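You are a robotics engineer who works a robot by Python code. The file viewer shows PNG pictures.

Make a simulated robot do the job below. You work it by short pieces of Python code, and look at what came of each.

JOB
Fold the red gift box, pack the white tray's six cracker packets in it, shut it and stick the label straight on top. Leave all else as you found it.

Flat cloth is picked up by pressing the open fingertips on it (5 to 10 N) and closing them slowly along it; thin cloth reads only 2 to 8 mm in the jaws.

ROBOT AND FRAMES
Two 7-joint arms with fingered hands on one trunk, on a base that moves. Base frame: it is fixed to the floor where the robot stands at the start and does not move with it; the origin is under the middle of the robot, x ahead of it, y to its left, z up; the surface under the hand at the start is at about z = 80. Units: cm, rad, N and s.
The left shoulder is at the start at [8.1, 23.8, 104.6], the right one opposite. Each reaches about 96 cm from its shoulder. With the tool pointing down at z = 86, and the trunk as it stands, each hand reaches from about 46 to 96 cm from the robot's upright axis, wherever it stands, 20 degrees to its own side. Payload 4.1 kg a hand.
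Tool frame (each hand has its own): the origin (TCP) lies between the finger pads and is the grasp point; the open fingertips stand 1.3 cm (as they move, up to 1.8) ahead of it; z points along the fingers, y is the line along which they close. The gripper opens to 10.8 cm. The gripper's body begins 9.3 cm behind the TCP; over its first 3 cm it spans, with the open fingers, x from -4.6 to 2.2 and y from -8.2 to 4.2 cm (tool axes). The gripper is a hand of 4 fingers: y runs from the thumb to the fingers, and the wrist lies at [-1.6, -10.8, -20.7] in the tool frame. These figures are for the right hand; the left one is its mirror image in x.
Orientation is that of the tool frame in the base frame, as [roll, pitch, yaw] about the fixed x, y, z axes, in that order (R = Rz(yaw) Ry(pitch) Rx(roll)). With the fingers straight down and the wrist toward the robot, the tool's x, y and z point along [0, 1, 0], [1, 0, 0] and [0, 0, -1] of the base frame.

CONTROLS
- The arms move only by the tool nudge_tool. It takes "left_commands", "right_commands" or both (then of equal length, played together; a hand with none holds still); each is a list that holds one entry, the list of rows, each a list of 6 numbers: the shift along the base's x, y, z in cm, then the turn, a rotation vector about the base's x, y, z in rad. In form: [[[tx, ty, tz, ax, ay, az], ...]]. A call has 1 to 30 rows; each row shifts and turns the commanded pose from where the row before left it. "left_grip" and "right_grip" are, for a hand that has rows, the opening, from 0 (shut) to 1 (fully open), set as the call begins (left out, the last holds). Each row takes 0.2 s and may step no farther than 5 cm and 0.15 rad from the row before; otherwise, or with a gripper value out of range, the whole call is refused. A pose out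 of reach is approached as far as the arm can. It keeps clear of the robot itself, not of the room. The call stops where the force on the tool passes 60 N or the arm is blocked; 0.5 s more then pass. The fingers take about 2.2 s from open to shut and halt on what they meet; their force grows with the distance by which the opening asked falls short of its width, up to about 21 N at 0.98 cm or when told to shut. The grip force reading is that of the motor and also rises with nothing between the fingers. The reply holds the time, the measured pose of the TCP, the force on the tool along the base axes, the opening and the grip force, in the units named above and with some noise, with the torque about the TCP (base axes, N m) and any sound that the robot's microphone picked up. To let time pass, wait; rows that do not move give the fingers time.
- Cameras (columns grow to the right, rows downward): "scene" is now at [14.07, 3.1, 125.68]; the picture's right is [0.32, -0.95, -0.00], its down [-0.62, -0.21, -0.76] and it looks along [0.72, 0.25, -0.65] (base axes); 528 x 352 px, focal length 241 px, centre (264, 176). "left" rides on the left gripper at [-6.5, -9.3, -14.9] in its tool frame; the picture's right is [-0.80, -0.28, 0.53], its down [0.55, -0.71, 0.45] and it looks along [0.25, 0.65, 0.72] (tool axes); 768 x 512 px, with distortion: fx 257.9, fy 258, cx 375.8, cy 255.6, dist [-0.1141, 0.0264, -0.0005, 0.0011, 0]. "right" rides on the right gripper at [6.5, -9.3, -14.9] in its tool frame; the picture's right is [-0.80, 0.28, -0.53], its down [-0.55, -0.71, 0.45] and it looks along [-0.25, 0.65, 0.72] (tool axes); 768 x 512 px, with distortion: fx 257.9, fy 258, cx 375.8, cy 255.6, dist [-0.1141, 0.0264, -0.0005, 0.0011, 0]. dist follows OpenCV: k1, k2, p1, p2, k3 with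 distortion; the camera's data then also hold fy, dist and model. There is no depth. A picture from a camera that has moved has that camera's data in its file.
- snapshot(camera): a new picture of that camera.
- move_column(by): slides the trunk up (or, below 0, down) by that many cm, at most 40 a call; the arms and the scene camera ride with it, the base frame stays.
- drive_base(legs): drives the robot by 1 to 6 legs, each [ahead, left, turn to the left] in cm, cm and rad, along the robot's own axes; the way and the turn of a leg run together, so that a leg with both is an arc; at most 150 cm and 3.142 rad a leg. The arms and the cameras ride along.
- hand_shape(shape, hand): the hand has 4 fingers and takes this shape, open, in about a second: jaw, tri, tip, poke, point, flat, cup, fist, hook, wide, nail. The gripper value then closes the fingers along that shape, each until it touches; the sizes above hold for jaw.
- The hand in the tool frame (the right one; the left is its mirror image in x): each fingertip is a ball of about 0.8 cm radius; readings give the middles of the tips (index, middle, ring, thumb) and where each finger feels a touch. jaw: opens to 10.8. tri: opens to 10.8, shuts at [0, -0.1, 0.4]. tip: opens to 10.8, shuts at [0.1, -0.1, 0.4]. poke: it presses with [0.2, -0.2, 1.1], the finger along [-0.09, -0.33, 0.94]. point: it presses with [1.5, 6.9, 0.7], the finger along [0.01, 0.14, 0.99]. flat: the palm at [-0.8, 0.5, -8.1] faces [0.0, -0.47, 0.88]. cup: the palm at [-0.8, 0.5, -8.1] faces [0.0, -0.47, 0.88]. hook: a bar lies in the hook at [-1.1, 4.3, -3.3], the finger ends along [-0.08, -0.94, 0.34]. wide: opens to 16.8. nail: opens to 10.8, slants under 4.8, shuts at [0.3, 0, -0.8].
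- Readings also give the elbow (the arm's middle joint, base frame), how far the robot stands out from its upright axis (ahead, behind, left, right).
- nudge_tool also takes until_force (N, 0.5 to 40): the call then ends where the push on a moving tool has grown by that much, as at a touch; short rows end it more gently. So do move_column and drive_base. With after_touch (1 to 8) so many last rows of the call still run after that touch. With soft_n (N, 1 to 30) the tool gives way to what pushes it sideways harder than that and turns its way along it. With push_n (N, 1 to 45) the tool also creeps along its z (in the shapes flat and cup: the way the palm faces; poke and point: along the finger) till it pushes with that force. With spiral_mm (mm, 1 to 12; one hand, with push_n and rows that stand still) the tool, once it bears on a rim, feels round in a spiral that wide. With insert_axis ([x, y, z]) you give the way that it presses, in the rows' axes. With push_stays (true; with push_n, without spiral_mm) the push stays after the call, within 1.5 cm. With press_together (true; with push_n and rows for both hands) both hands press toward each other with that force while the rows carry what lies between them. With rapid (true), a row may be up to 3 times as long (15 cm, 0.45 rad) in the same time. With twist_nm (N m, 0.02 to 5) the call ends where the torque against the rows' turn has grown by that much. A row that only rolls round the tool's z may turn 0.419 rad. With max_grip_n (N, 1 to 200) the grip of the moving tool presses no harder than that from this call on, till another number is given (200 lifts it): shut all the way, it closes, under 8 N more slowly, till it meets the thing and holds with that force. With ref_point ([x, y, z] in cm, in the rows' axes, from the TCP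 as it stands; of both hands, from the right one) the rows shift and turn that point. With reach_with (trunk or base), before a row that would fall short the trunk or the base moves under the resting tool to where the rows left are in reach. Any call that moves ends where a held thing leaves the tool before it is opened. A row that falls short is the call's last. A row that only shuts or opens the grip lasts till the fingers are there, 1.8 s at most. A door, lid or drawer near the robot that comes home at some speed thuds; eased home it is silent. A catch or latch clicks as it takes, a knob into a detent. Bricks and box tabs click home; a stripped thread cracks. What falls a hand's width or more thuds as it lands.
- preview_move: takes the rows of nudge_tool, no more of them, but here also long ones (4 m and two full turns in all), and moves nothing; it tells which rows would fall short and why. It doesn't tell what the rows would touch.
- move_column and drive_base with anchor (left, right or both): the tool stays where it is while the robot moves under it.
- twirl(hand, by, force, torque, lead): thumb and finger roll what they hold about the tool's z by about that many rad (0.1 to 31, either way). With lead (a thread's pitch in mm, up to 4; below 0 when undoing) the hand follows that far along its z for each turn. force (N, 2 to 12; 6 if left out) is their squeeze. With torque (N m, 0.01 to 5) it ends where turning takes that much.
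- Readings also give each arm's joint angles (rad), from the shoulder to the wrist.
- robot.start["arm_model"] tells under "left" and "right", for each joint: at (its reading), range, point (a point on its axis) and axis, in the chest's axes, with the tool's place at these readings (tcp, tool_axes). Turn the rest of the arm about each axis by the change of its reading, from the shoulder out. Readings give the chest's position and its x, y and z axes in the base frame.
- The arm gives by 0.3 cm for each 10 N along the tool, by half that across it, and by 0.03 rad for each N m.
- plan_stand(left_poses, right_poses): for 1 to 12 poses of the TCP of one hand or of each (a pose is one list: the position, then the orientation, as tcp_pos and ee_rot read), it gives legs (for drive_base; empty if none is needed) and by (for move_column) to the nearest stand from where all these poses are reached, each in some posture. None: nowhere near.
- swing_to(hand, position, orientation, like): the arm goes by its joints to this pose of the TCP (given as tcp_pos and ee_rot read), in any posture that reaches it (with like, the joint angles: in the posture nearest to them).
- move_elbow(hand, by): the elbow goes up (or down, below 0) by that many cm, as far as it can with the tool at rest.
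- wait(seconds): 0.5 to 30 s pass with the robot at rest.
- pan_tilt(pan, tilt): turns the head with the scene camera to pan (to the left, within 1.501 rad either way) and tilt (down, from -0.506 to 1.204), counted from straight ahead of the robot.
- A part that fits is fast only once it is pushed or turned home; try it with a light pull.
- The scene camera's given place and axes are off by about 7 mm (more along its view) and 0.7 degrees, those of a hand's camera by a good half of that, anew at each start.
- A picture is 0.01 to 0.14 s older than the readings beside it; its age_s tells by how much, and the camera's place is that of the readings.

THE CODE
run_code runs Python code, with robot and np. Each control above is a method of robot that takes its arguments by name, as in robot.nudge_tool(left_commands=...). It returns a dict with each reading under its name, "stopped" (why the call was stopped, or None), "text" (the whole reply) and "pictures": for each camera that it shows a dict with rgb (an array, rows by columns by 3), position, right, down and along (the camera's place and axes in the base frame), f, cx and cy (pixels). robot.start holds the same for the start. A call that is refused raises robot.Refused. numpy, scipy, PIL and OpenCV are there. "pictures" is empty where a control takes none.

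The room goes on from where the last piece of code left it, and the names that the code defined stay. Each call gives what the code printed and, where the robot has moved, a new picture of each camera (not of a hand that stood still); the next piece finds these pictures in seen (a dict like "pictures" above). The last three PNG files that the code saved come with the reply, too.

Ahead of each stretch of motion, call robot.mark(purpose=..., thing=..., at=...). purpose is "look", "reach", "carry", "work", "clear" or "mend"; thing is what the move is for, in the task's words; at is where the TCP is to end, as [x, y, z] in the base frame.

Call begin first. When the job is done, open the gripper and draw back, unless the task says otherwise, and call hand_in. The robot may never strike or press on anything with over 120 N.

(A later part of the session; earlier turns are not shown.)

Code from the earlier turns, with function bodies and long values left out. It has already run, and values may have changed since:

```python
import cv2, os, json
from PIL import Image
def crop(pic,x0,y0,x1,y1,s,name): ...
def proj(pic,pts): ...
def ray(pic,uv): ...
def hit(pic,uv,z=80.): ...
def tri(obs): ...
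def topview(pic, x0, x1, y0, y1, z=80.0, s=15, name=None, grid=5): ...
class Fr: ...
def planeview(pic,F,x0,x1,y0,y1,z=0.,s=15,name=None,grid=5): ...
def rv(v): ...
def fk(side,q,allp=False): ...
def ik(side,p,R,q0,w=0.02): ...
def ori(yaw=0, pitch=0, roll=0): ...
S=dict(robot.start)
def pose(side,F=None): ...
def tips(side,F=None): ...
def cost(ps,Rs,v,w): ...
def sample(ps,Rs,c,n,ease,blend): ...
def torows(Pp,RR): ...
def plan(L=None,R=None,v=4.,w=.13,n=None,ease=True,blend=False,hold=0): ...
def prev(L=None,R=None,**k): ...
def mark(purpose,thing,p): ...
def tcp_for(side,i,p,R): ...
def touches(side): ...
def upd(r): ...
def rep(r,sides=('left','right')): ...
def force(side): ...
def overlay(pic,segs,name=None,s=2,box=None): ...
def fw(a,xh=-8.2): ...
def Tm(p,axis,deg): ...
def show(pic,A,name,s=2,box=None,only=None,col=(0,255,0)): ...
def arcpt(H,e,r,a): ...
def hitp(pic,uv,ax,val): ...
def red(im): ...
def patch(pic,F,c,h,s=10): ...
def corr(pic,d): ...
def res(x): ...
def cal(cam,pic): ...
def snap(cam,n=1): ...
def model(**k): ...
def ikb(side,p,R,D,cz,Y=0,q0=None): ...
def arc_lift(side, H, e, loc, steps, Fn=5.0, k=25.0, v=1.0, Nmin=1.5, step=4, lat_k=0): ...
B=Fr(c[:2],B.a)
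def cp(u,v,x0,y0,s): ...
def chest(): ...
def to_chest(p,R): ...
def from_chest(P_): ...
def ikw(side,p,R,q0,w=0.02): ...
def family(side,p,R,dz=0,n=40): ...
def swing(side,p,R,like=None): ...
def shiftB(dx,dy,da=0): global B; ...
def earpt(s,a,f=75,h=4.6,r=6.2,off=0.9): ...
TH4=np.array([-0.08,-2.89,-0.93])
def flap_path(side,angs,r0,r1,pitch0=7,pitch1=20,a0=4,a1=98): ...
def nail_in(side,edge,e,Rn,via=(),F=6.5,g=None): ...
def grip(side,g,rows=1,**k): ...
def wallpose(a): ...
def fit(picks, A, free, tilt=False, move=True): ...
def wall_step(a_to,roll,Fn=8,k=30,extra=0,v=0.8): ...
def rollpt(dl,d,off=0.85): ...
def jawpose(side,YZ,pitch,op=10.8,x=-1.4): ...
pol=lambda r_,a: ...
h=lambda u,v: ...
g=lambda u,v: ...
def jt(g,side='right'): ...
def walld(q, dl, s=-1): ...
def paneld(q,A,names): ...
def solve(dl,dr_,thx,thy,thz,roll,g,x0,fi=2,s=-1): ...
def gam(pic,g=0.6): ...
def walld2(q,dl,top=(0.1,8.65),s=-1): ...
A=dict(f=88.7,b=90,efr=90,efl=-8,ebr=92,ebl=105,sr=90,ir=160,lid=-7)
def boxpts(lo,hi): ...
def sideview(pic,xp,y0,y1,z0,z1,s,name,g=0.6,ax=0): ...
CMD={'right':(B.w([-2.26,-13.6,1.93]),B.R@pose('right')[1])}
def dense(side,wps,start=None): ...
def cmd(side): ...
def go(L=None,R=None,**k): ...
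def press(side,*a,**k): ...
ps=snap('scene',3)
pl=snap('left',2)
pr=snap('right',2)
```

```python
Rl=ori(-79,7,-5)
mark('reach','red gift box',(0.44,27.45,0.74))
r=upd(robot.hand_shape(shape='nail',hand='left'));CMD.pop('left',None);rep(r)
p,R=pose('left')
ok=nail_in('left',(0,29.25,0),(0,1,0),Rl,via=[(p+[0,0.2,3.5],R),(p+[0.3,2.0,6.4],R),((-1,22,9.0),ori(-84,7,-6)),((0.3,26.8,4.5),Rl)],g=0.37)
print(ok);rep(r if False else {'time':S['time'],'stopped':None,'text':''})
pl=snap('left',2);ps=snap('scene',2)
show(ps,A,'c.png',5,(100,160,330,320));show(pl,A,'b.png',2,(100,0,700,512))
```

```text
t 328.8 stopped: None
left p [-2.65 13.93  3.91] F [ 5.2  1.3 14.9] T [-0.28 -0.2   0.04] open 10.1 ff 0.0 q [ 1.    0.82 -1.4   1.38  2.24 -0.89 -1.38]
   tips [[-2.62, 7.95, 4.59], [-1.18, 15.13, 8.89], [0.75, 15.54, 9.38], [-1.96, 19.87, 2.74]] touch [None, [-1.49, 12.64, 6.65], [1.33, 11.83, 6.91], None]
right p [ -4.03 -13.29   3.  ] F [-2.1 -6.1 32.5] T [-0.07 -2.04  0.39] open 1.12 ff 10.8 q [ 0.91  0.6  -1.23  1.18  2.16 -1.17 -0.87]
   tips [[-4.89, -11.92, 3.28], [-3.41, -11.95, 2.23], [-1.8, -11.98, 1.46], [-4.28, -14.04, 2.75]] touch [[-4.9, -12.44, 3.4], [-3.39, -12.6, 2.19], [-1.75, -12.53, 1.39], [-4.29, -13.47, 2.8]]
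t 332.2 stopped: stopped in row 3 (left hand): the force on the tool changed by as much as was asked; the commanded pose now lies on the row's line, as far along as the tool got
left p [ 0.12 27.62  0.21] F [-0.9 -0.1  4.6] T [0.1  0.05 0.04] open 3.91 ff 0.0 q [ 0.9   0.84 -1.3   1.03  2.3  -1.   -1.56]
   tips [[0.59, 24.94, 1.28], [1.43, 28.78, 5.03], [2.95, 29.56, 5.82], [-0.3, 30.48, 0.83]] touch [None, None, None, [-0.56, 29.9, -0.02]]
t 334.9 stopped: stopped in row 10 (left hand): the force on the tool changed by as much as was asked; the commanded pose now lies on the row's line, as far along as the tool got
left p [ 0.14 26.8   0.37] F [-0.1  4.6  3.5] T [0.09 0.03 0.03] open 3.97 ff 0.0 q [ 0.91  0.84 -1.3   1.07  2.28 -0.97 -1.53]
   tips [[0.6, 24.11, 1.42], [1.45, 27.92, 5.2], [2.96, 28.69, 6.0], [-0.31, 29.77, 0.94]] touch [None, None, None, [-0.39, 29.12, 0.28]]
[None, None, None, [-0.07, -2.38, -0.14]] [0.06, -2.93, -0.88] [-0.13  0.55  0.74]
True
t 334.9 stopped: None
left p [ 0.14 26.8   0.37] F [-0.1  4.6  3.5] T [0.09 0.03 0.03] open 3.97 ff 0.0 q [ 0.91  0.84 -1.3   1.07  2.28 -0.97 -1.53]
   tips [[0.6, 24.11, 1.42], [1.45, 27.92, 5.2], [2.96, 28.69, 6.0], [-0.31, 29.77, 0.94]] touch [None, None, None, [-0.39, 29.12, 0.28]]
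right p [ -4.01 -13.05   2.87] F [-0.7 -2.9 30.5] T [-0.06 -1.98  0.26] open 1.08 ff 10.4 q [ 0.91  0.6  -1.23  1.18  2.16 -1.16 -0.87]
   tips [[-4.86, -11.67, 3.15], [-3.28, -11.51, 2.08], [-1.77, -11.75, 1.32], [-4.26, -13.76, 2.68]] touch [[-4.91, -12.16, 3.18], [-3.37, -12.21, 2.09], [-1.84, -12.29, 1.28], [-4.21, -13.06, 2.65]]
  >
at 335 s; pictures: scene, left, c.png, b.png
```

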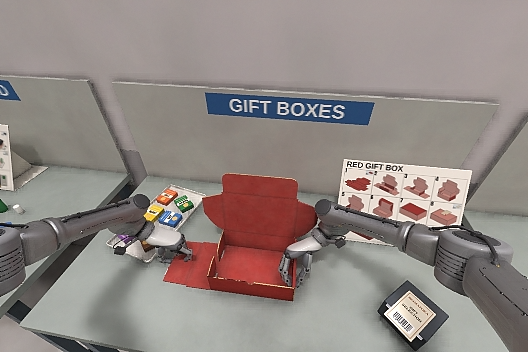

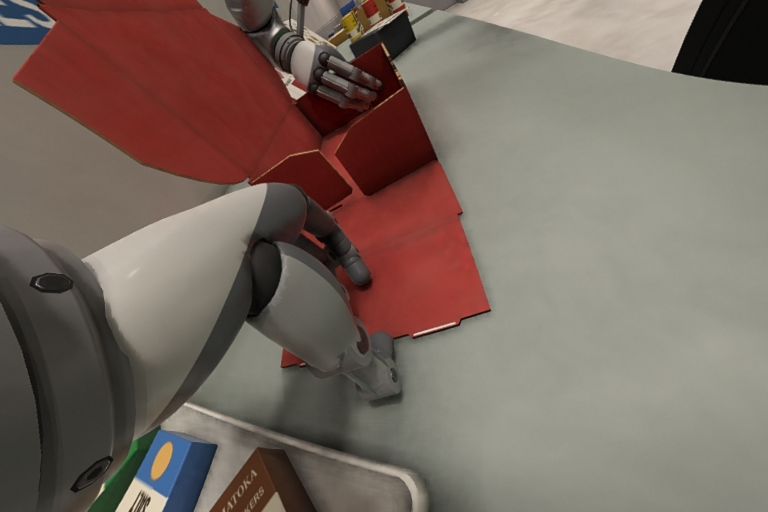

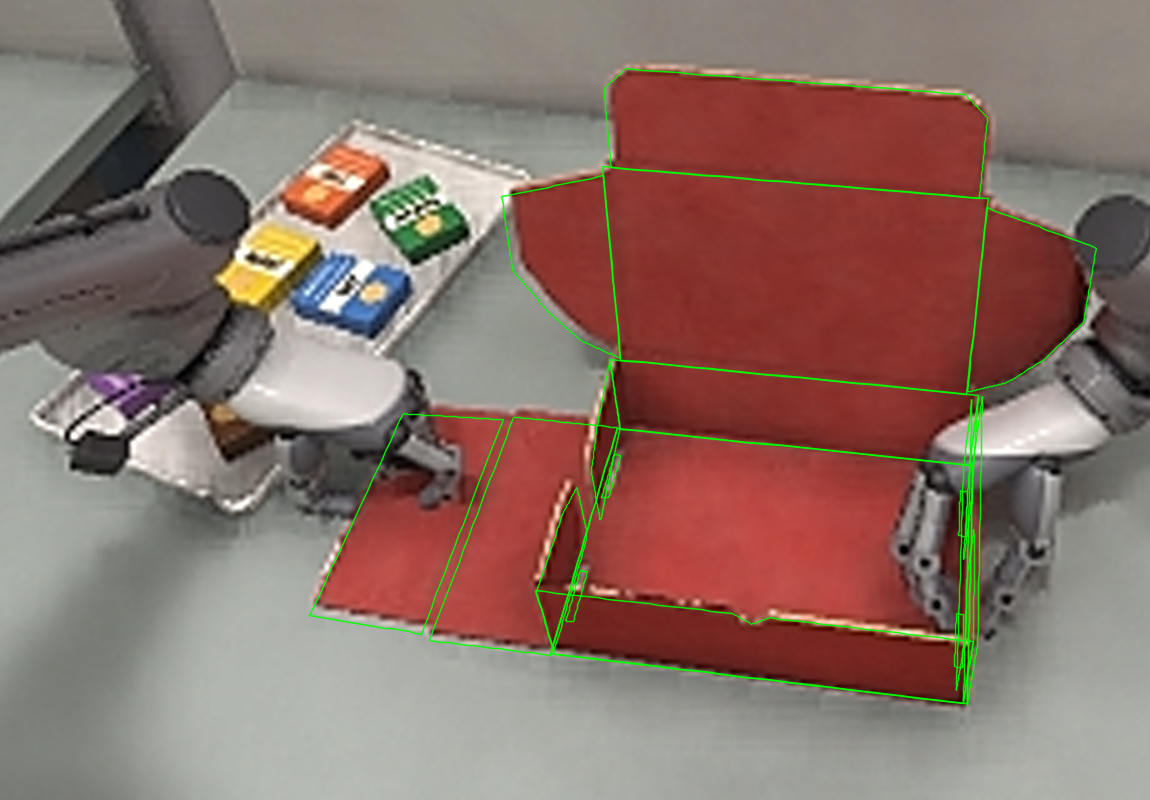

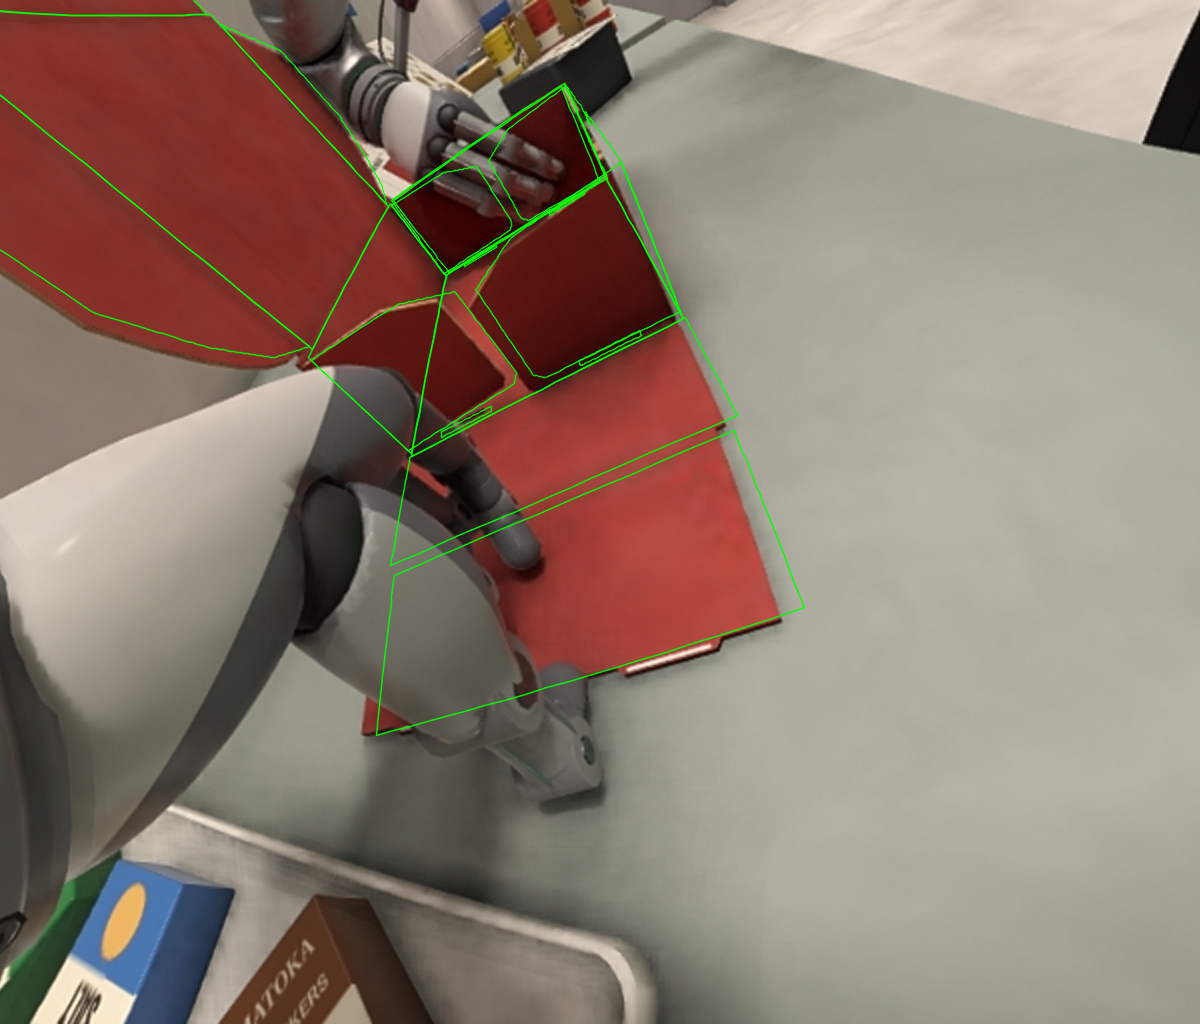

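```python
c=lambda u,v:cp(u,v,100,0,2)
picks=[(pl,c(780,619),'il',1),(pl,c(726,424),'sl',1),(pl,c(681,322),'base',3),(pl,c(363,732),'il',2),(pl,c(563,87),'front',1),(pl,c(612,175),'front',5),(pl,c(300,356),'back',2),
(ps,cp(313,607,100,160,5),'il',1),(ps,cp(430,634,100,160,5),'sl',1),(ps,cp(966,702,100,160,5),'base',0),(ps,cp(515,409,100,160,5),'sl',2),(ps,cp(512,190,100,160,5),'dl',4)]
x=fit(picks,A,['f','b','lid'])
```

```text
shift [ 0.   -0.04] turn -1.35 z -0.00 tilt [ 0. -0.] {'f': np.float64(92.2), 'b': np.float64(86.4), 'lid': np.float64(-4.7)}
[[0.4, 0.3], [-0.3, -0.6], [-1.6, 0.3], [0.6, 0.1], [0.1, -1.5], [-3.9, -3.7], [1.0, 1.7], [-0.2, -0.6], [-0.1, -0.4], [-0.4, 1.2], [0.7, 0.5], [-0.4, -0.3]]
at 335 s; pictures: none, as the robot has not moved
```

```python
shiftB(x[0],x[1],np.degrees(x[2]));A.update(f=89,b=86.5,lid=-4.7)
show(pl,A,'b.png',4,(220,20,500,300));crop(gam(pl,0.6),220,20,500,300,4,'a.png')
print(np.round(tips('left'),2),touches('left'))
```

```text
[[ 0.03 24.16  1.42]
 [ 0.79 27.98  5.2 ]
 [ 2.28 28.8   6.  ]
 [-1.02 29.8   0.94]] [None, None, None, [-1.07, 29.15, 0.28]]
at 335 s; pictures: b.png, a.png
```

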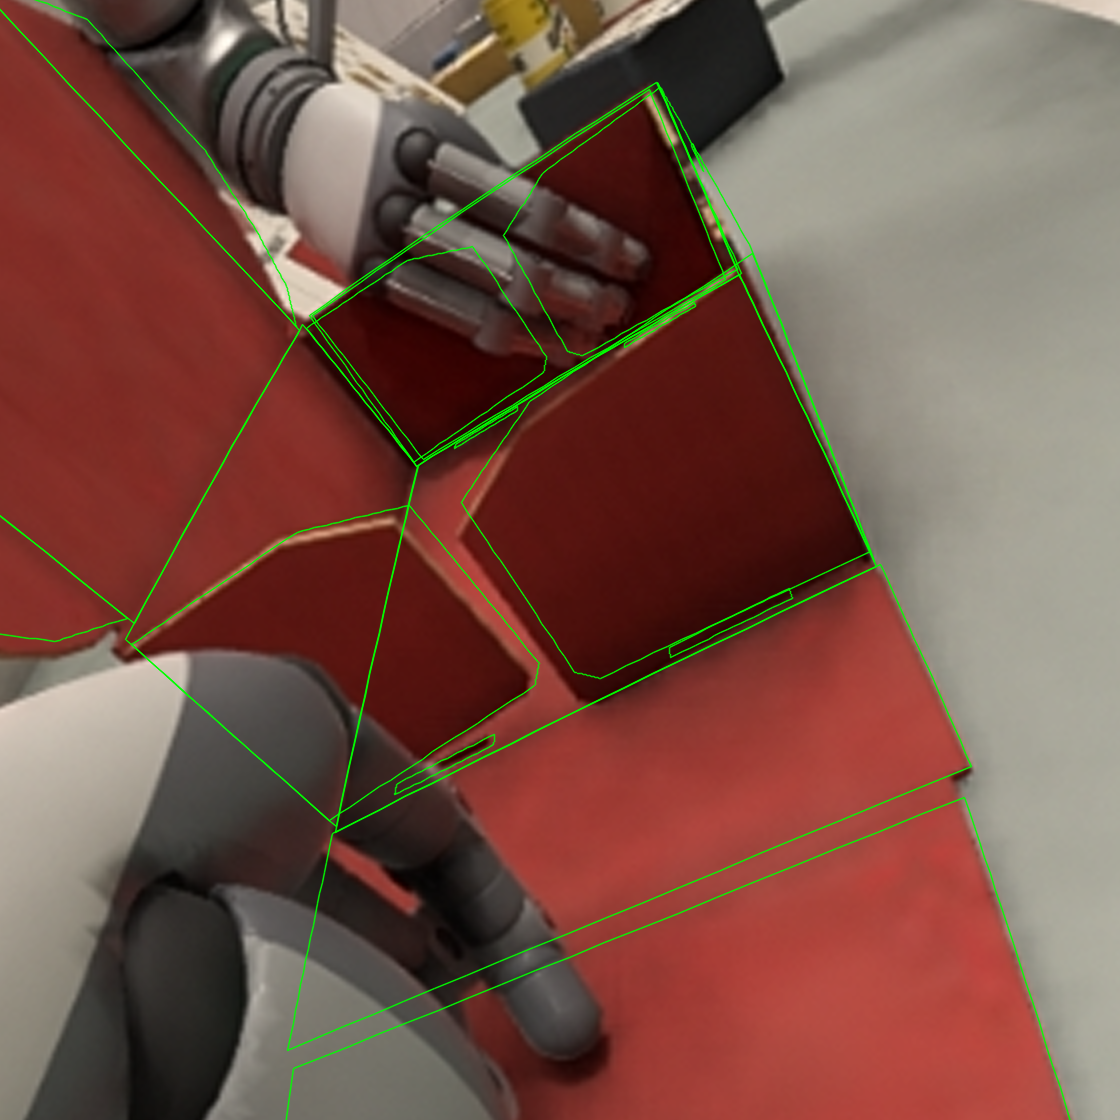

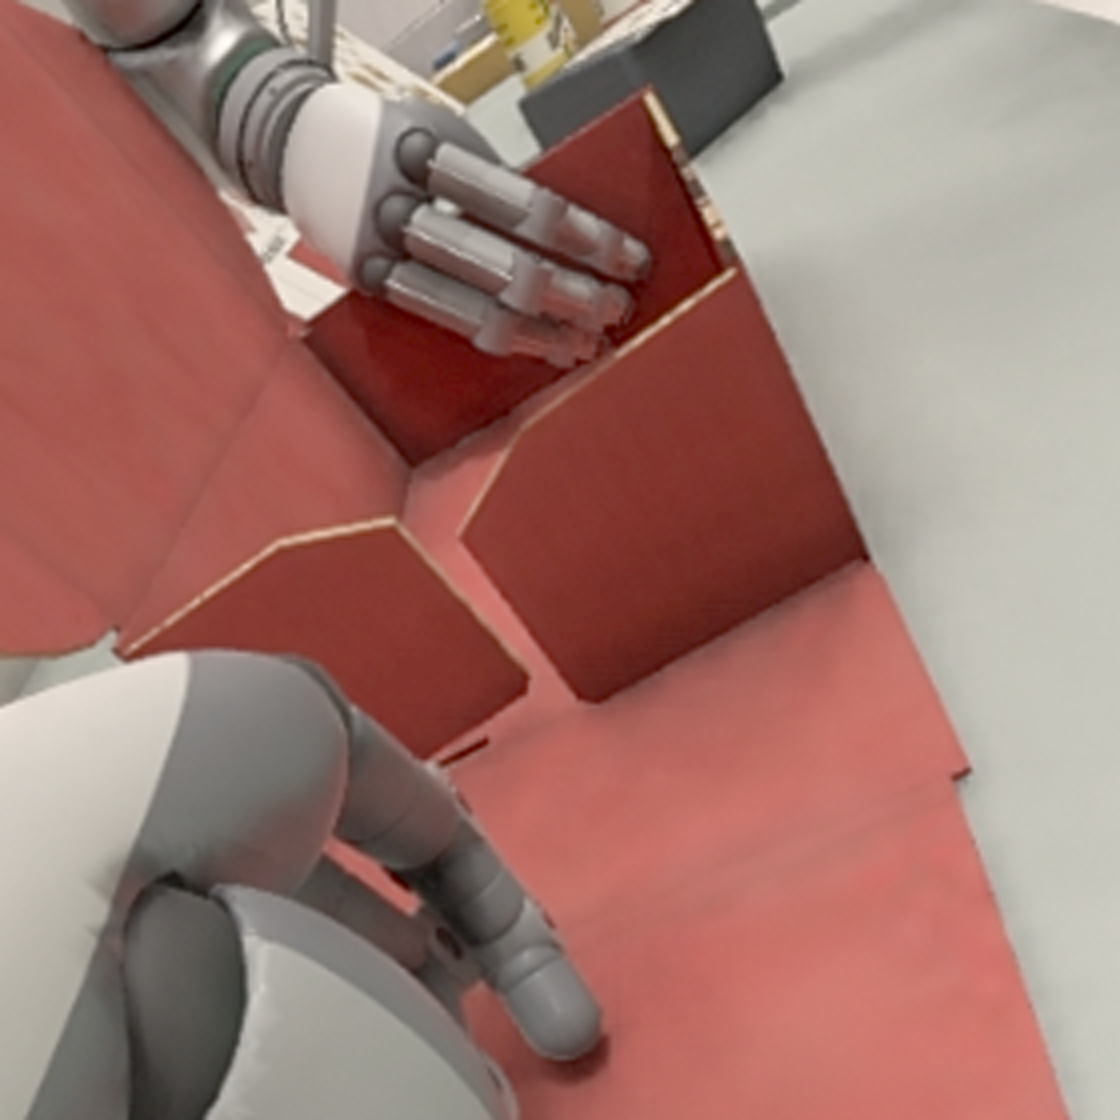

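```python
A.update(f=91.5,efl=87,ebl=94)
p,R=pose('left');locN=np.array([-0.07,-2.38,-0.14])
Ra=rv([np.radians(6),0,0])@R;Rb=rv([np.radians(13),0,0])@R
print(np.round(Rb@[0,0,1],2),np.round(R@[0,0,1],2))
ok=arc_lift('left',(0,21.28,0.15),(0,1,0),locN,[(18,-0.05,None),(42,0,Ra),(66,-0.05,Rb)],Fn=8,v=0.9,k=30)
print(ok);rep({'time':S['time'],'stopped':None,'text':''},('right',))
pl=snap('left',2);ps=snap('scene',2);A['il']=66
show(pl,A,'b.png',2,(100,0,700,512),only=['sl','il','base'])
```

```text
[-0.07  0.11 -0.99] [-0.07 -0.12 -0.99]
angle 0.9 r 7.87 N 4.6 Ft -3.4 lat 0.2 [None, None, None, [-1.07, 29.15, 0.28]]
angle 14.7 r 7.77 N 7.4 Ft 0.9 lat 0.2 [None, None, None, [-1.47, 28.98, 1.86]]
angle 39.2 r 7.88 N 13.2 Ft 2.4 lat 1.3 [None, None, None, [-1.38, 27.53, 5.07]]
t 340.4 stopped: None
left p [-0.39 22.19  7.15] F [-0.3  4.1  6.9] T [ 0.18  0.06 -0.03] open 3.84 ff 0.1 q [ 1.16  0.96 -1.61  1.54  2.   -0.69 -0.99]
   tips [[0.14, 19.34, 7.6], [0.88, 22.27, 12.12], [2.37, 22.9, 13.07], [-0.84, 24.8, 8.33]] touch [None, None, None, [-1.27, 24.4, 7.34]]
True
t 340.4 stopped: None
right p [ -3.7  -13.11   2.86] F [ 0.3 -2.8 30.4] T [-0.04 -1.99  0.31] open 1.08 ff 10.9 q [ 0.91  0.6  -1.23  1.18  2.16 -1.17 -0.87]
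   tips [[-4.58, -11.75, 3.14], [-3.01, -11.56, 2.07], [-1.49, -11.76, 1.31], [-3.93, -13.82, 2.67]] touch [[-4.69, -12.24, 3.27], [-3.08, -12.29, 2.07], [-1.51, -12.35, 1.3], [-3.98, -13.23, 2.65]]
  >
at 341 s; pictures: scene, left, b.png
```

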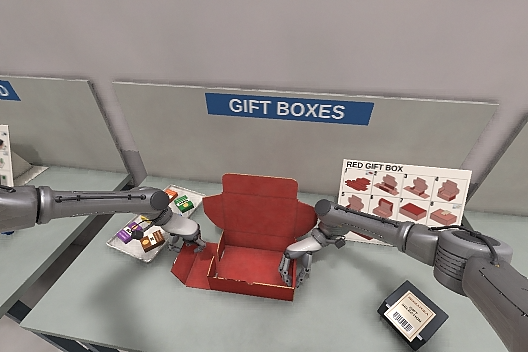

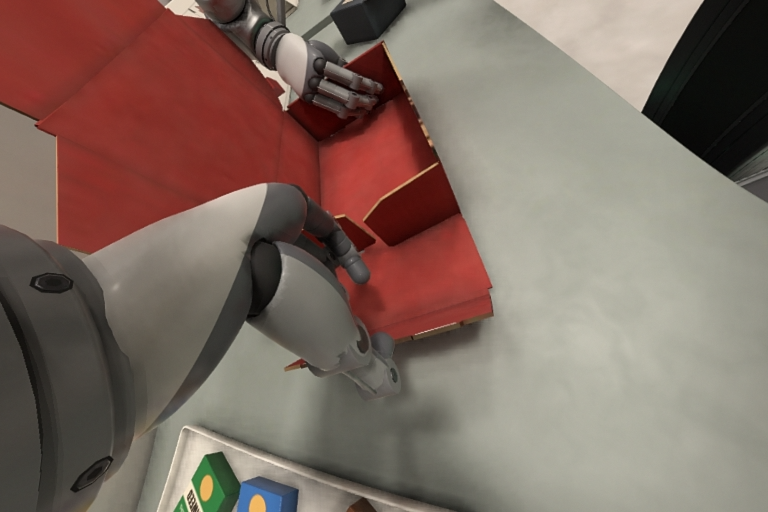

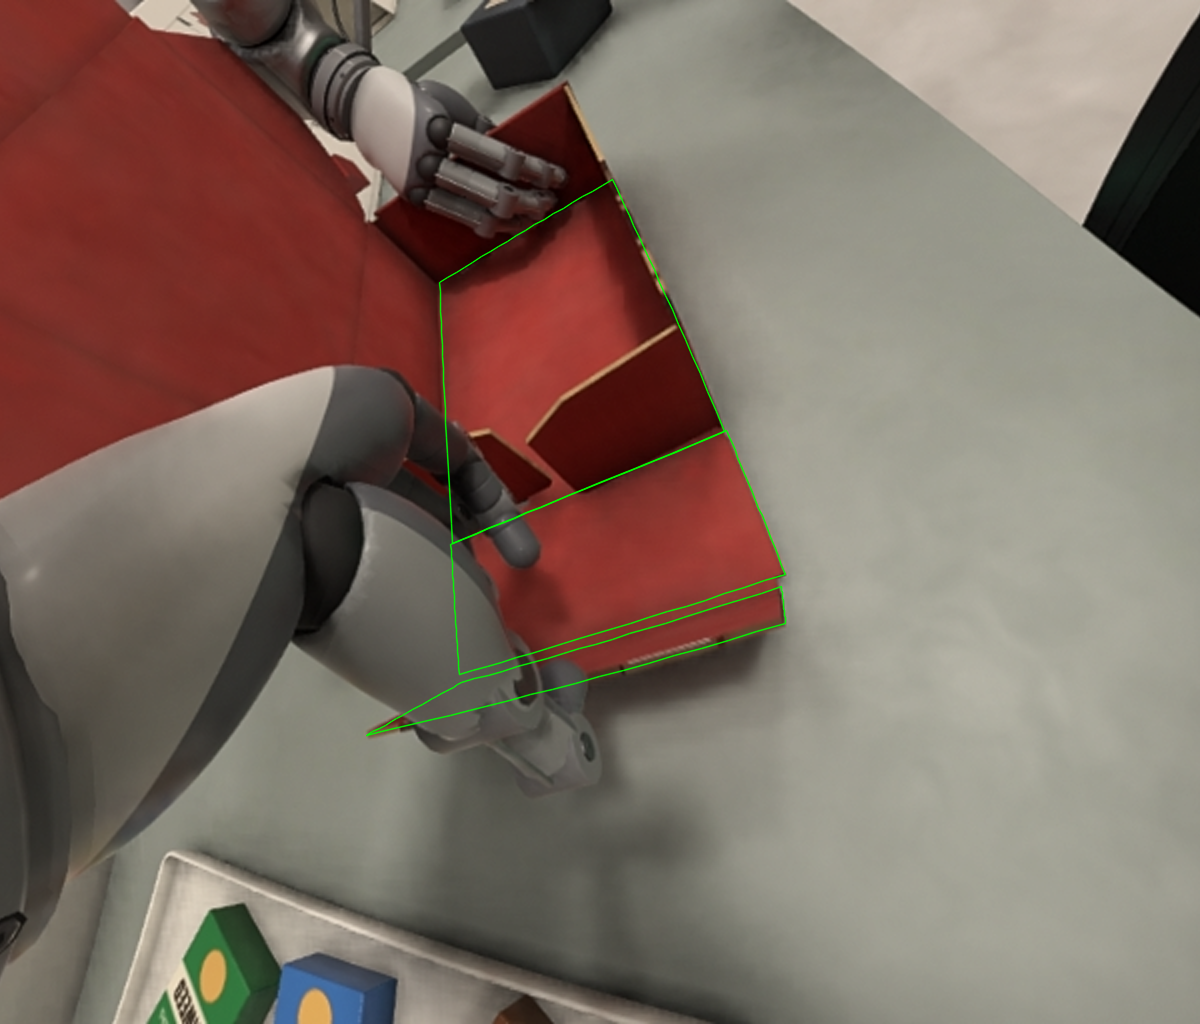

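```python
p,R=pose('left');TL=TH4*[-1,1,1]
Rm=ori(-79,1,-5)
bp=[((-0.7,27.3,7.7),Rm),((-0.5,29.9,5.4),Rl),((-0.3,30.7,3.0),Rl),((-0.1,30.2,1.45),Rl),((0.1,28.9,1.2),Rl),((0.3,27.4,1.2),Rl)]
wp=[(np.array(b)-R_@TL,R_) for b,R_ in bp]
r=go(L=wp,v=1.6,blend=False,m=('reach','red gift box','left'))
r=go(L=flap_path('left',[7,12,20,30,40,50],14.25,13.1),v=1.4,m=('work','red gift box','left'));rep(r,('right',))
pl=snap('left',2);ps=snap('scene',2);A.update(il=42,sl=36)
show(pl,A,'b.png',2,(100,0,700,512),only=['sl','il','base','front']);show(ps,A,'c.png',5,(100,160,330,320))
```

```text
t 342.9 stopped: None
left p [ 0.81 24.3   0.34] F [0.3 2.4 1.1] T [-0.01 -0.01  0.01] open 4.18 ff 0.0 q [ 0.92  0.8  -1.28  1.04  2.28 -0.99 -1.54]
   tips [[1.29, 21.65, 1.48], [2.06, 25.58, 5.14], [3.56, 26.4, 5.93], [0.29, 27.48, 0.82]] touch [None, None, None, [0.26, 28.71, 2.6]]
t 345.4 stopped: None
left p [ 0.69 18.69 10.14] F [-0.4  1.1 -1.1] T [ 0.01 -0.04 -0.01] open 4.0 ff 0.0 q [ 0.99  0.94 -1.27  1.38  2.34 -0.92 -1.42]
   tips [[0.93, 16.15, 11.57], [1.77, 20.39, 14.85], [3.28, 21.19, 15.64], [0.43, 21.73, 10.32]] touch [None, None, None, [0.45, 20.9, 10.42]]
t 345.4 stopped: None
right p [ -3.76 -13.09   2.88] F [-1.1 -3.2 29.5] T [ 0.06 -2.03  0.23] open 1.09 ff 11.2 q [ 0.9   0.6  -1.23  1.18  2.16 -1.16 -0.87]
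   tips [[-4.64, -11.73, 3.17], [-3.07, -11.54, 2.09], [-1.55, -11.74, 1.33], [-3.99, -13.8, 2.69]] touch [[-4.64, -12.24, 3.3], [-3.18, -12.22, 2.04], [-1.65, -12.29, 1.29], [-4.01, -13.23, 2.74]]
at 345 s; pictures: scene, left, b.png, c.png
```

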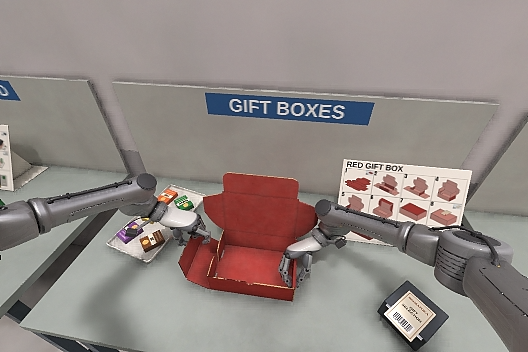

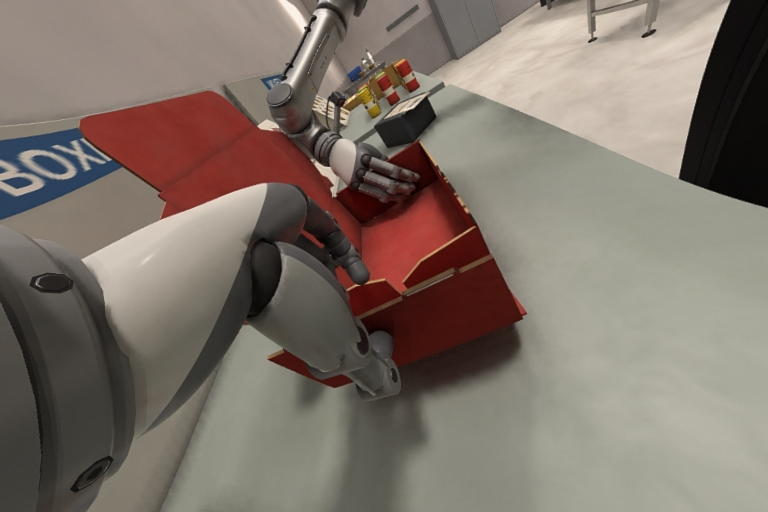

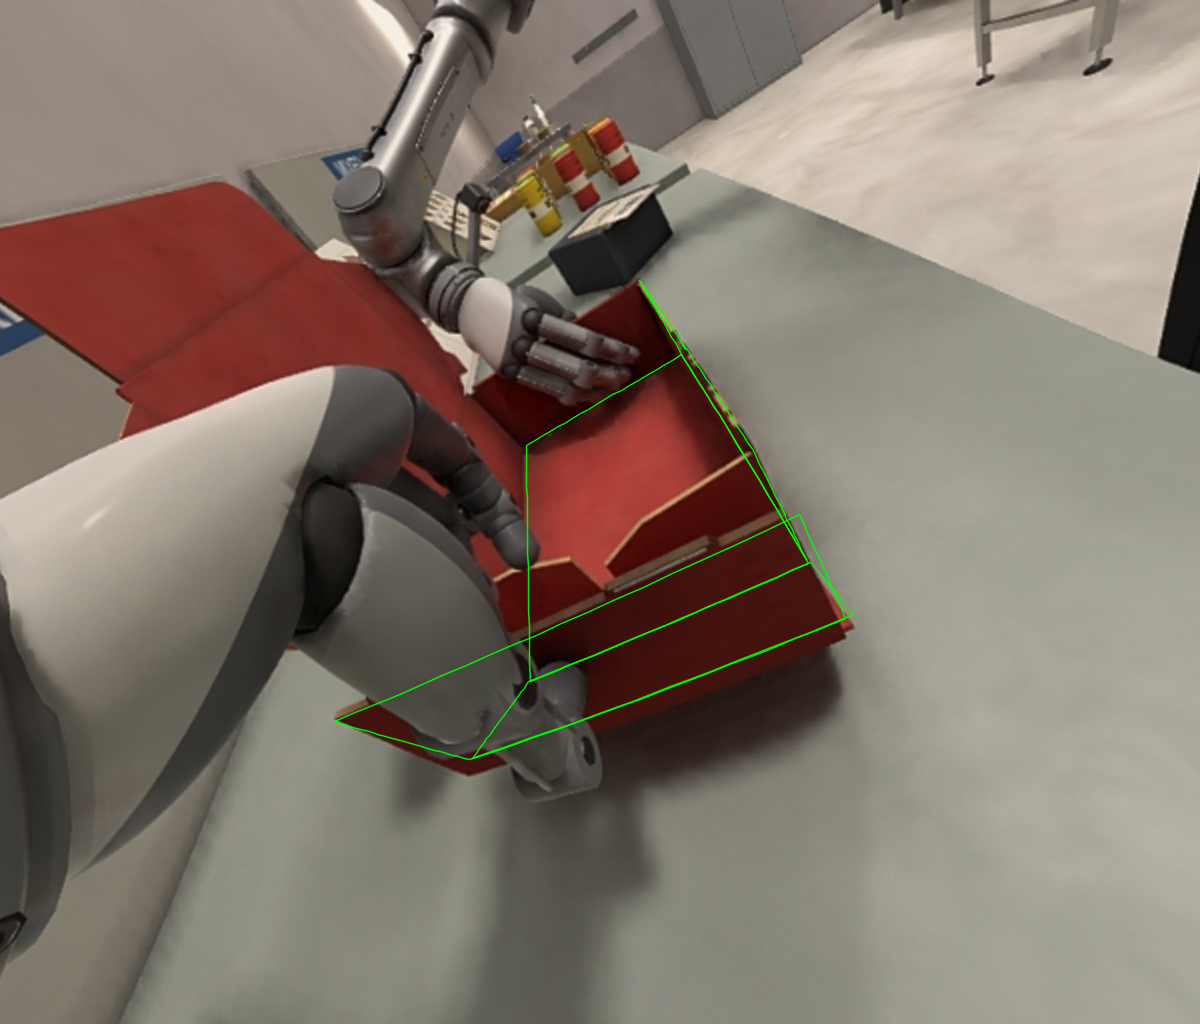

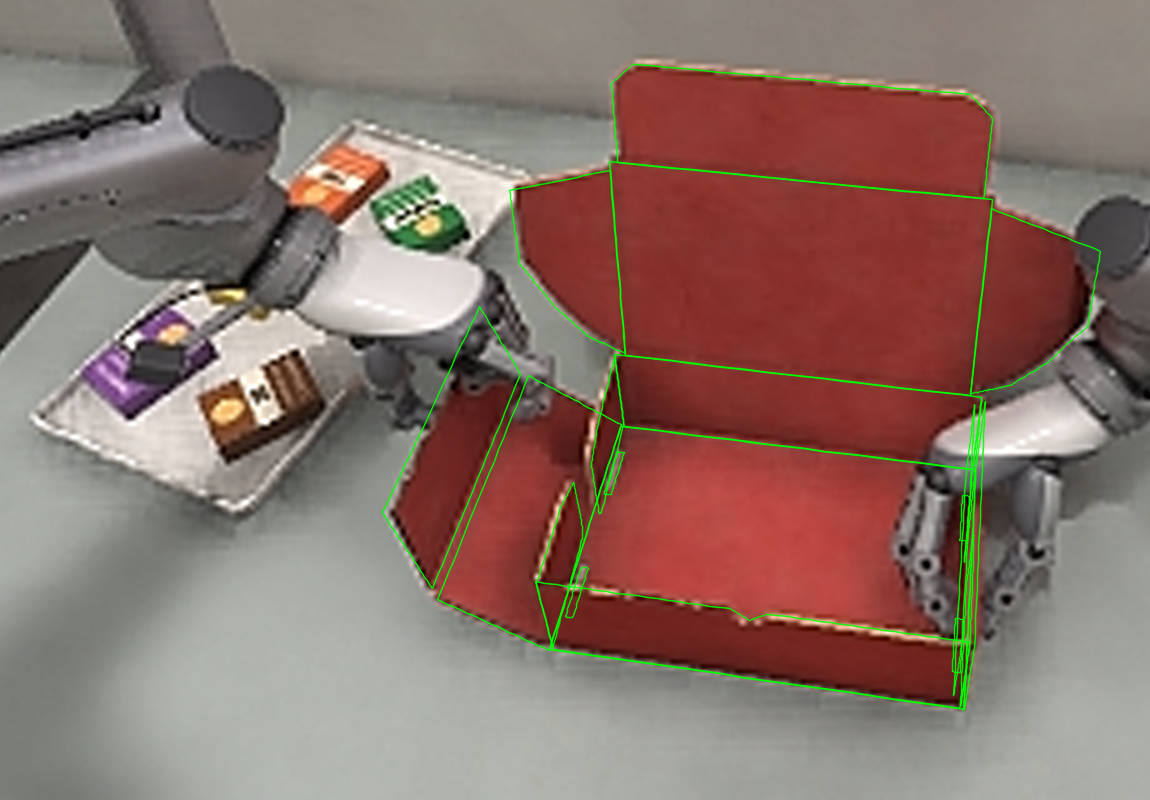

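```python
r=go(L=flap_path('left',[60,70,80,88],14.25,13.1),v=2.0,m=('work','red gift box','left'));rep(r,('right',))
back=flap_path('left',[76,62,50,41],14.25,13.1)
p_,R_=back[-1];R25=ori(-88,22,0)
wp=back+[(p_+[-0.5,2.0,1.2],R_),(p_+[-1.8,4.0,4.6],ori(-86,18,0)),(np.array([-3.2,28.0,13.3]),R25)]
print([np.round(w[0],1).tolist() for w in wp])
r=go(L=wp,v=3.0,m=('reach','red gift box','left'))
r=upd(robot.hand_shape(shape='jaw',hand='left'));rep(r)
pl=snap('left',2);ps=snap('scene',2);pr=snap('right',2);A.update(il=25,sl=34)
show(pl,A,'b.png',2,(100,0,700,512),only=['sl','il','base','front']);show(pr,A,'a.png',4,(340,40,600,240),only=['sl','il','base','front','efl','ebl'])
```

```text
t 347.1 stopped: None
left p [ 0.45 10.16 13.22] F [0.8 1.3 0.2] T [ 0.07  0.03 -0.02] open 3.9 ff 0.0 q [ 1.02  0.9  -1.27  1.52  2.35 -0.81 -1.38]
   tips [[0.5, 7.74, 14.86], [1.41, 12.2, 17.82], [2.92, 12.99, 18.61], [0.31, 13.1, 13.2]] touch [None, None, None, [-0.12, 12.41, 12.35]]
t 347.1 stopped: None
right p [ -3.75 -13.06   2.88] F [ 0.1 -1.9 29.5] T [-0.05 -2.03  0.36] open 1.07 ff 11.2 q [ 0.91  0.6  -1.23  1.18  2.15 -1.16 -0.87]
   tips [[-4.64, -11.71, 3.16], [-3.07, -11.51, 2.09], [-1.54, -11.7, 1.34], [-3.98, -13.78, 2.69]] touch [[-4.66, -12.16, 3.15], [-3.15, -12.27, 2.13], [-1.58, -12.24, 1.22], [-4.02, -13.18, 2.73]]
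[[0.6, 13.3, 13.1], [0.6, 16.4, 12.0], [0.7, 18.8, 10.4], [0.7, 20.5, 8.9], [0.2, 22.5, 10.1], [-1.1, 24.5, 13.5], [-3.2, 28.0, 13.3]]
t 349.4 stopped: None
left p [-3.31 27.73 13.09] F [0.1 0.2 0.7] T [-0.02 -0.02  0.02] open 3.98 ff 0.0 q [ 0.87  1.05 -1.11  1.24  2.52 -1.22 -1.74]
   tips [[-3.36, 25.42, 14.88], [-2.35, 30.02, 17.58], [-0.83, 30.82, 18.34], [-3.35, 30.67, 12.88]] touch None
t 350.3 stopped: None
left p [-3.3  27.71 13.08] F [-0.5 -0.6  1.1] T [-0.01 -0.03  0.  ] open 10.1 ff 0.0 q [ 0.87  1.05 -1.11  1.24  2.52 -1.22 -1.74]
   tips [[-3.89, 22.11, 14.96], [-2.12, 22.57, 14.73], [-0.05, 22.5, 15.16], [-2.79, 33.12, 10.5]] touch None
right p [ -3.75 -13.05   2.89] F [ 0.  -2.8 28.9] T [-0.04 -1.97  0.3 ] open 1.07 ff 11.1 q [ 0.91  0.6  -1.23  1.18  2.15 -1.17 -0.87]
   tips [[-4.63, -11.69, 3.17], [-3.06, -11.5, 2.09], [-1.55, -11.71, 1.33], [-3.98, -13.77, 2.71]] touch [[-4.66, -12.26, 3.23], [-3.09, -12.22, 2.02], [-1.56, -12.25, 1.35], [-4.03, -13.07, 2.73]]
at 350 s; pictures: scene, left, b.png, a.png
```

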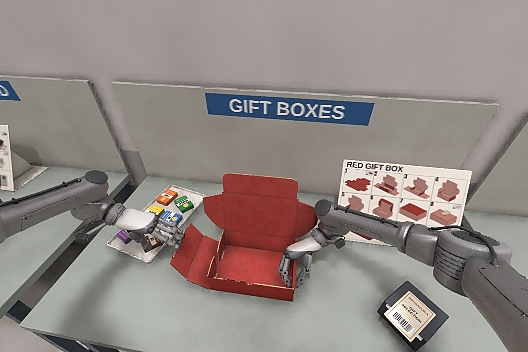

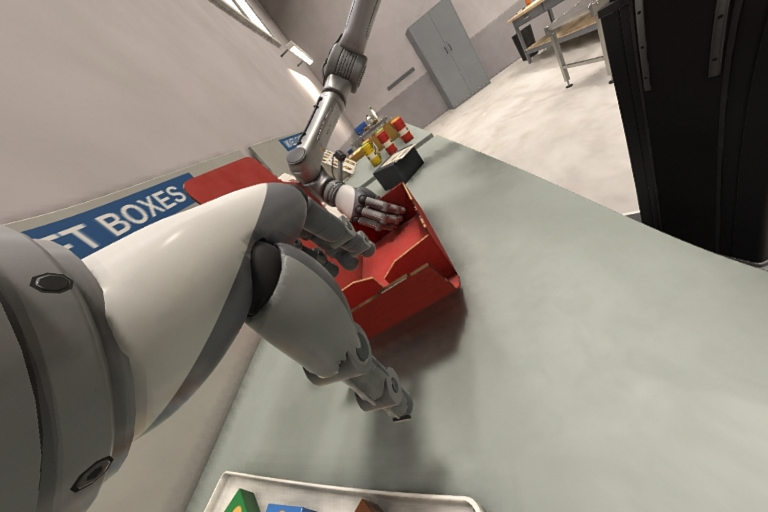

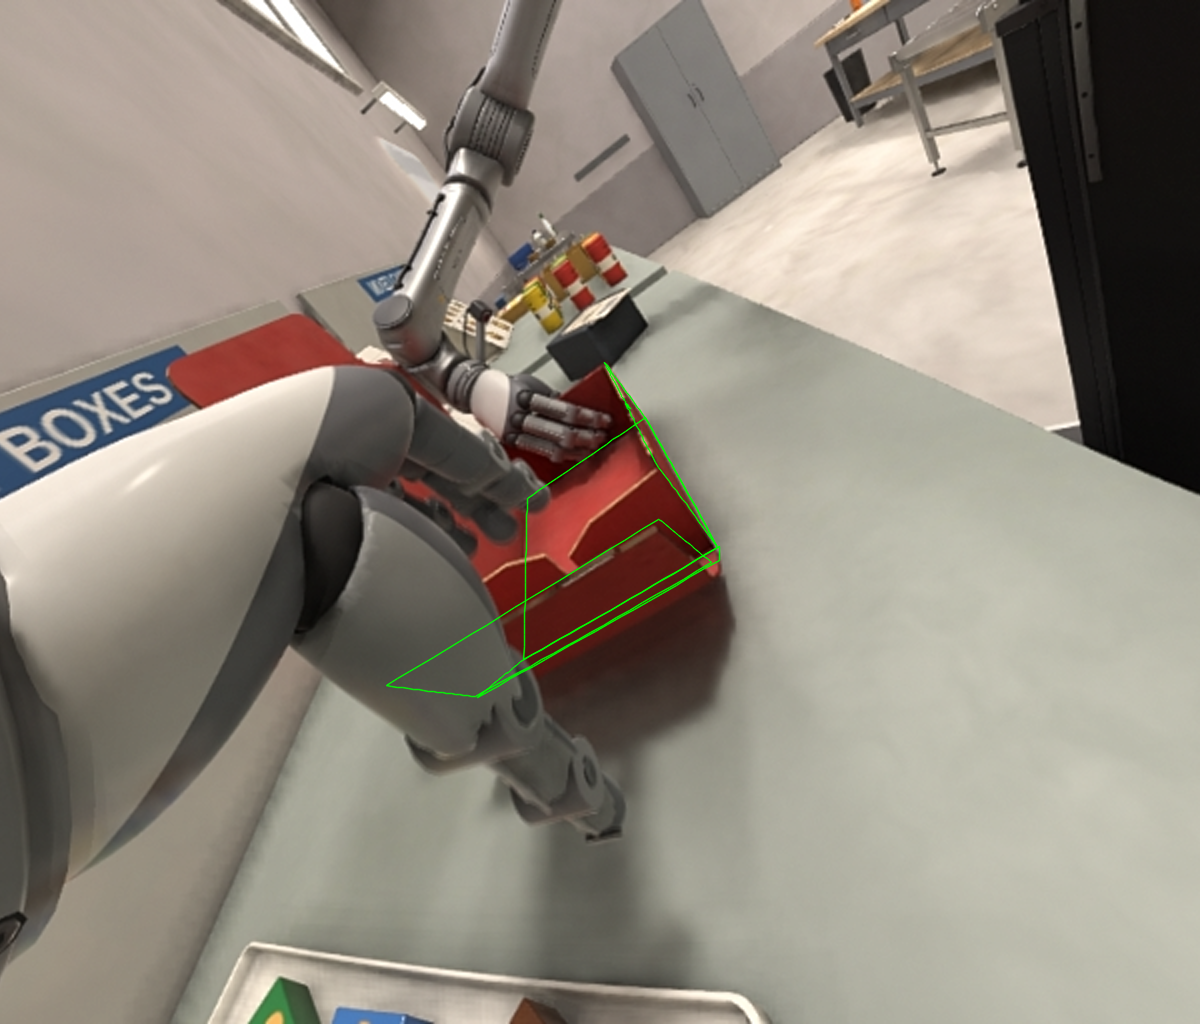

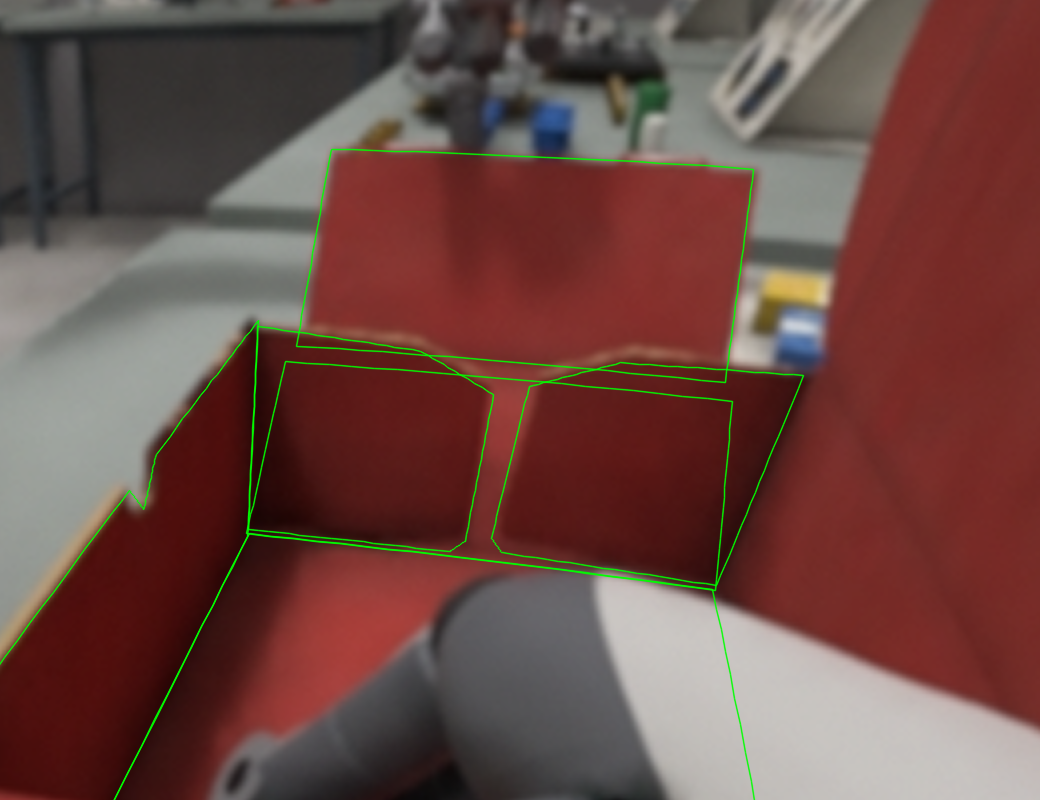

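```python
def lp(YZ,pitch,g,x=-2.6,roll=0,i=1):
    R_=rv([0,np.radians(roll),0])@ori(-90,pitch,0)
    return (np.array([x,13.05-YZ[0],YZ[1]])-R_@jt(g,'left')[i],R_)
G=0.5
wa=[lp((-12.3,14.0),23,G),lp((-13.3,12.0),23,G),lp((-12.9,10.0),23,G),lp((-11.2,9.5),23,G)]
wb=[lp(pol(rr,a),pt,G) for rr,a,pt in ((13.9,48,24),(13.8,58,25),(13.7,68,26),(13.6,78,27),(13.5,88,28),(13.45,97,29))]
wb+=[lp(rollpt(d,dd),pt,G) for d,dd,pt in ((46,5.2,30),(60,4.9,31),(73,4.7,30),(85,4.6,28))]
wc=[lp(rollpt(d,dd),pt,G) for d,dd,pt in ((95,4.6,25),(105,4.6,21),(115,4.65,17),(124,4.7,14))]
prev(L=wa+wb+wc,v=3)
q=np.array(S['left_joint angles'])
for p_,R_ in wa+wb+wc:
    q,e=ikw('left',p_,R_,q);print(np.round(p_,1),'thumb',np.round(p_+R_@jt(G,'left')[3],1),np.round(q,2),round(e,2))
print([j['range'] for j in robot.start['arm_model']['left']['joints']] if 'joints' in robot.start['arm_model']['left'] else robot.start['arm_model']['left'].keys())
```

```text
12 rows: every row is in reach
left fingertips at the last pose, as now bent (base frame): [[72.1, 25.6, 86.7], [73.9, 25.9, 86.8], [75.7, 26.1, 87.2], [72.0, 37.3, 84.0]]
[-3.6 28.7 13. ] thumb [-3.3 31.9 11.4] [ 0.87  1.03 -1.1   1.16  2.51 -1.3  -1.78] 0.0
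[-3.6 29.7 11. ] thumb [-3.3 32.9  9.4] [ 0.86  0.99 -1.09  1.07  2.5  -1.34 -1.83] 0.0
[-3.6 29.3  9. ] thumb [-3.3 32.5  7.4] [ 0.85  0.95 -1.09  1.02  2.49 -1.34 -1.86] 0.0
[-3.6 27.6  8.5] thumb [-3.3 30.8  6.9] [ 0.84  0.94 -1.1   1.07  2.49 -1.3  -1.84] 0.0
[-3.6 25.7  9.4] thumb [-3.3 28.8  7.8] [ 0.84  0.96 -1.11  1.14  2.5  -1.25 -1.81] 0.0
[-3.6 23.7 10.7] thumb [-3.3 26.8  9. ] [ 0.85  0.98 -1.11  1.22  2.51 -1.21 -1.77] 0.0
[-3.6 21.5 11.7] thumb [-3.3 24.5  9.9] [ 0.85  0.98 -1.11  1.28  2.52 -1.16 -1.74] 0.0
[-3.6 19.2 12.2] thumb [-3.3 22.2 10.4] [ 0.86  0.98 -1.12  1.34  2.53 -1.12 -1.71] 0.0
[-3.6 16.8 12.4] thumb [-3.3 19.8 10.5] [ 0.86  0.96 -1.12  1.38  2.53 -1.07 -1.69] 0.0
[-3.6 14.7 12.2] thumb [-3.3 17.6 10.2] [ 0.86  0.94 -1.13  1.4   2.53 -1.04 -1.68] 0.0
[-3.6 12.9 11.5] thumb [-3.3 15.8  9.5] [ 0.85  0.91 -1.13  1.4   2.53 -1.01 -1.68] 0.0
[-3.6 12.1 10.4] thumb [-3.3 15.   8.4] [ 0.83  0.88 -1.12  1.37  2.53 -1.02 -1.71] 0.0
[-3.6 11.6  9.4] thumb [-3.3 14.5  7.4] [ 0.83  0.87 -1.14  1.36  2.51 -1.   -1.7 ] 0.0
[-3.6 11.4  8.5] thumb [-3.3 14.3  6.7] [ 0.84  0.86 -1.16  1.37  2.49 -0.97 -1.69] 0.0
[-3.6 11.2  7.8] thumb [-3.3 14.3  6.1] [ 0.87  0.87 -1.2   1.4   2.44 -0.92 -1.65] 0.0
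[-3.6 11.3  7.2] thumb [-3.3 14.4  5.7] [ 0.9   0.87 -1.26  1.44  2.39 -0.86 -1.59] 0.0
[-3.6 11.4  6.6] thumb [-3.3 14.6  5.3] [ 0.94  0.88 -1.33  1.48  2.33 -0.81 -1.52] 0.0
[-3.6 11.6  6. ] thumb [-3.3 14.9  4.9] [ 0.97  0.88 -1.38  1.5   2.28 -0.77 -1.47] 0.0
dict_keys(['at', 'range', 'point', 'axis', 'slides', 'tcp', 'tool_axes'])
at 350 s; pictures: scene
```

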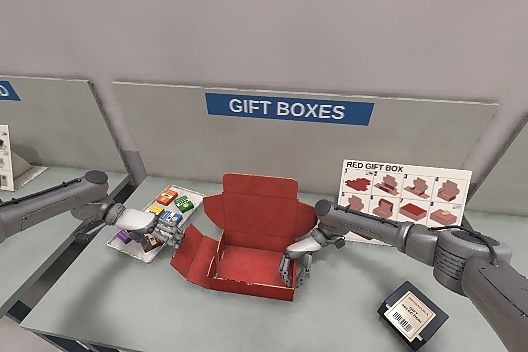

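```python
CMD.pop('left',None)
r=go(L=wa[:3],lg=G,n=7,m=('reach','red gift box','left'),quiet=True)
r=go(L=wa[3:]+wb,v=1.8,m=('work','red gift box','left'));rep(r,('right',))
pl=snap('left',2);ps=snap('scene',2);pr=snap('right',2);A.update(il=87,sl=88,f=91)
show(pl,A,'b.png',2,(100,0,700,512),only=['sl','il','base','front']);show(pr,A,'a.png',4,(340,40,600,240),only=['sl','il','base','front','efl','ebl']);show(ps,A,'c.png',7,(170,190,310,310))
```

```text
t 355.5 stopped: None
left p [-3.61 11.37  8.5 ] F [-0.1  1.   2.4] T [-0.07 -0.03  0.  ] open 5.36 ff 0.1 q [ 0.81  0.86 -1.1   1.4   2.43 -0.99 -1.65]
   tips [[-4.58, 8.1, 9.83], [-2.63, 8.15, 9.87], [-0.99, 8.26, 10.19], [-3.29, 14.37, 6.61]] touch [None, [-2.57, 7.93, 9.06], None, None]
t 355.5 stopped: None
right p [ -3.76 -13.04   2.88] F [ 0.3 -1.4 28.8] T [-0.06 -1.99  0.38] open 1.07 ff 10.9 q [ 0.91  0.6  -1.23  1.18  2.16 -1.16 -0.87]
   tips [[-4.65, -11.68, 3.16], [-3.08, -11.49, 2.08], [-1.54, -11.59, 1.29], [-3.99, -13.75, 2.69]] touch [[-4.69, -12.11, 3.29], [-3.2, -12.18, 2.11], [-1.53, -12.22, 1.19], [-4.05, -13.08, 2.74]]
at 356 s; pictures: scene, left, b.png, a.png, c.png
```

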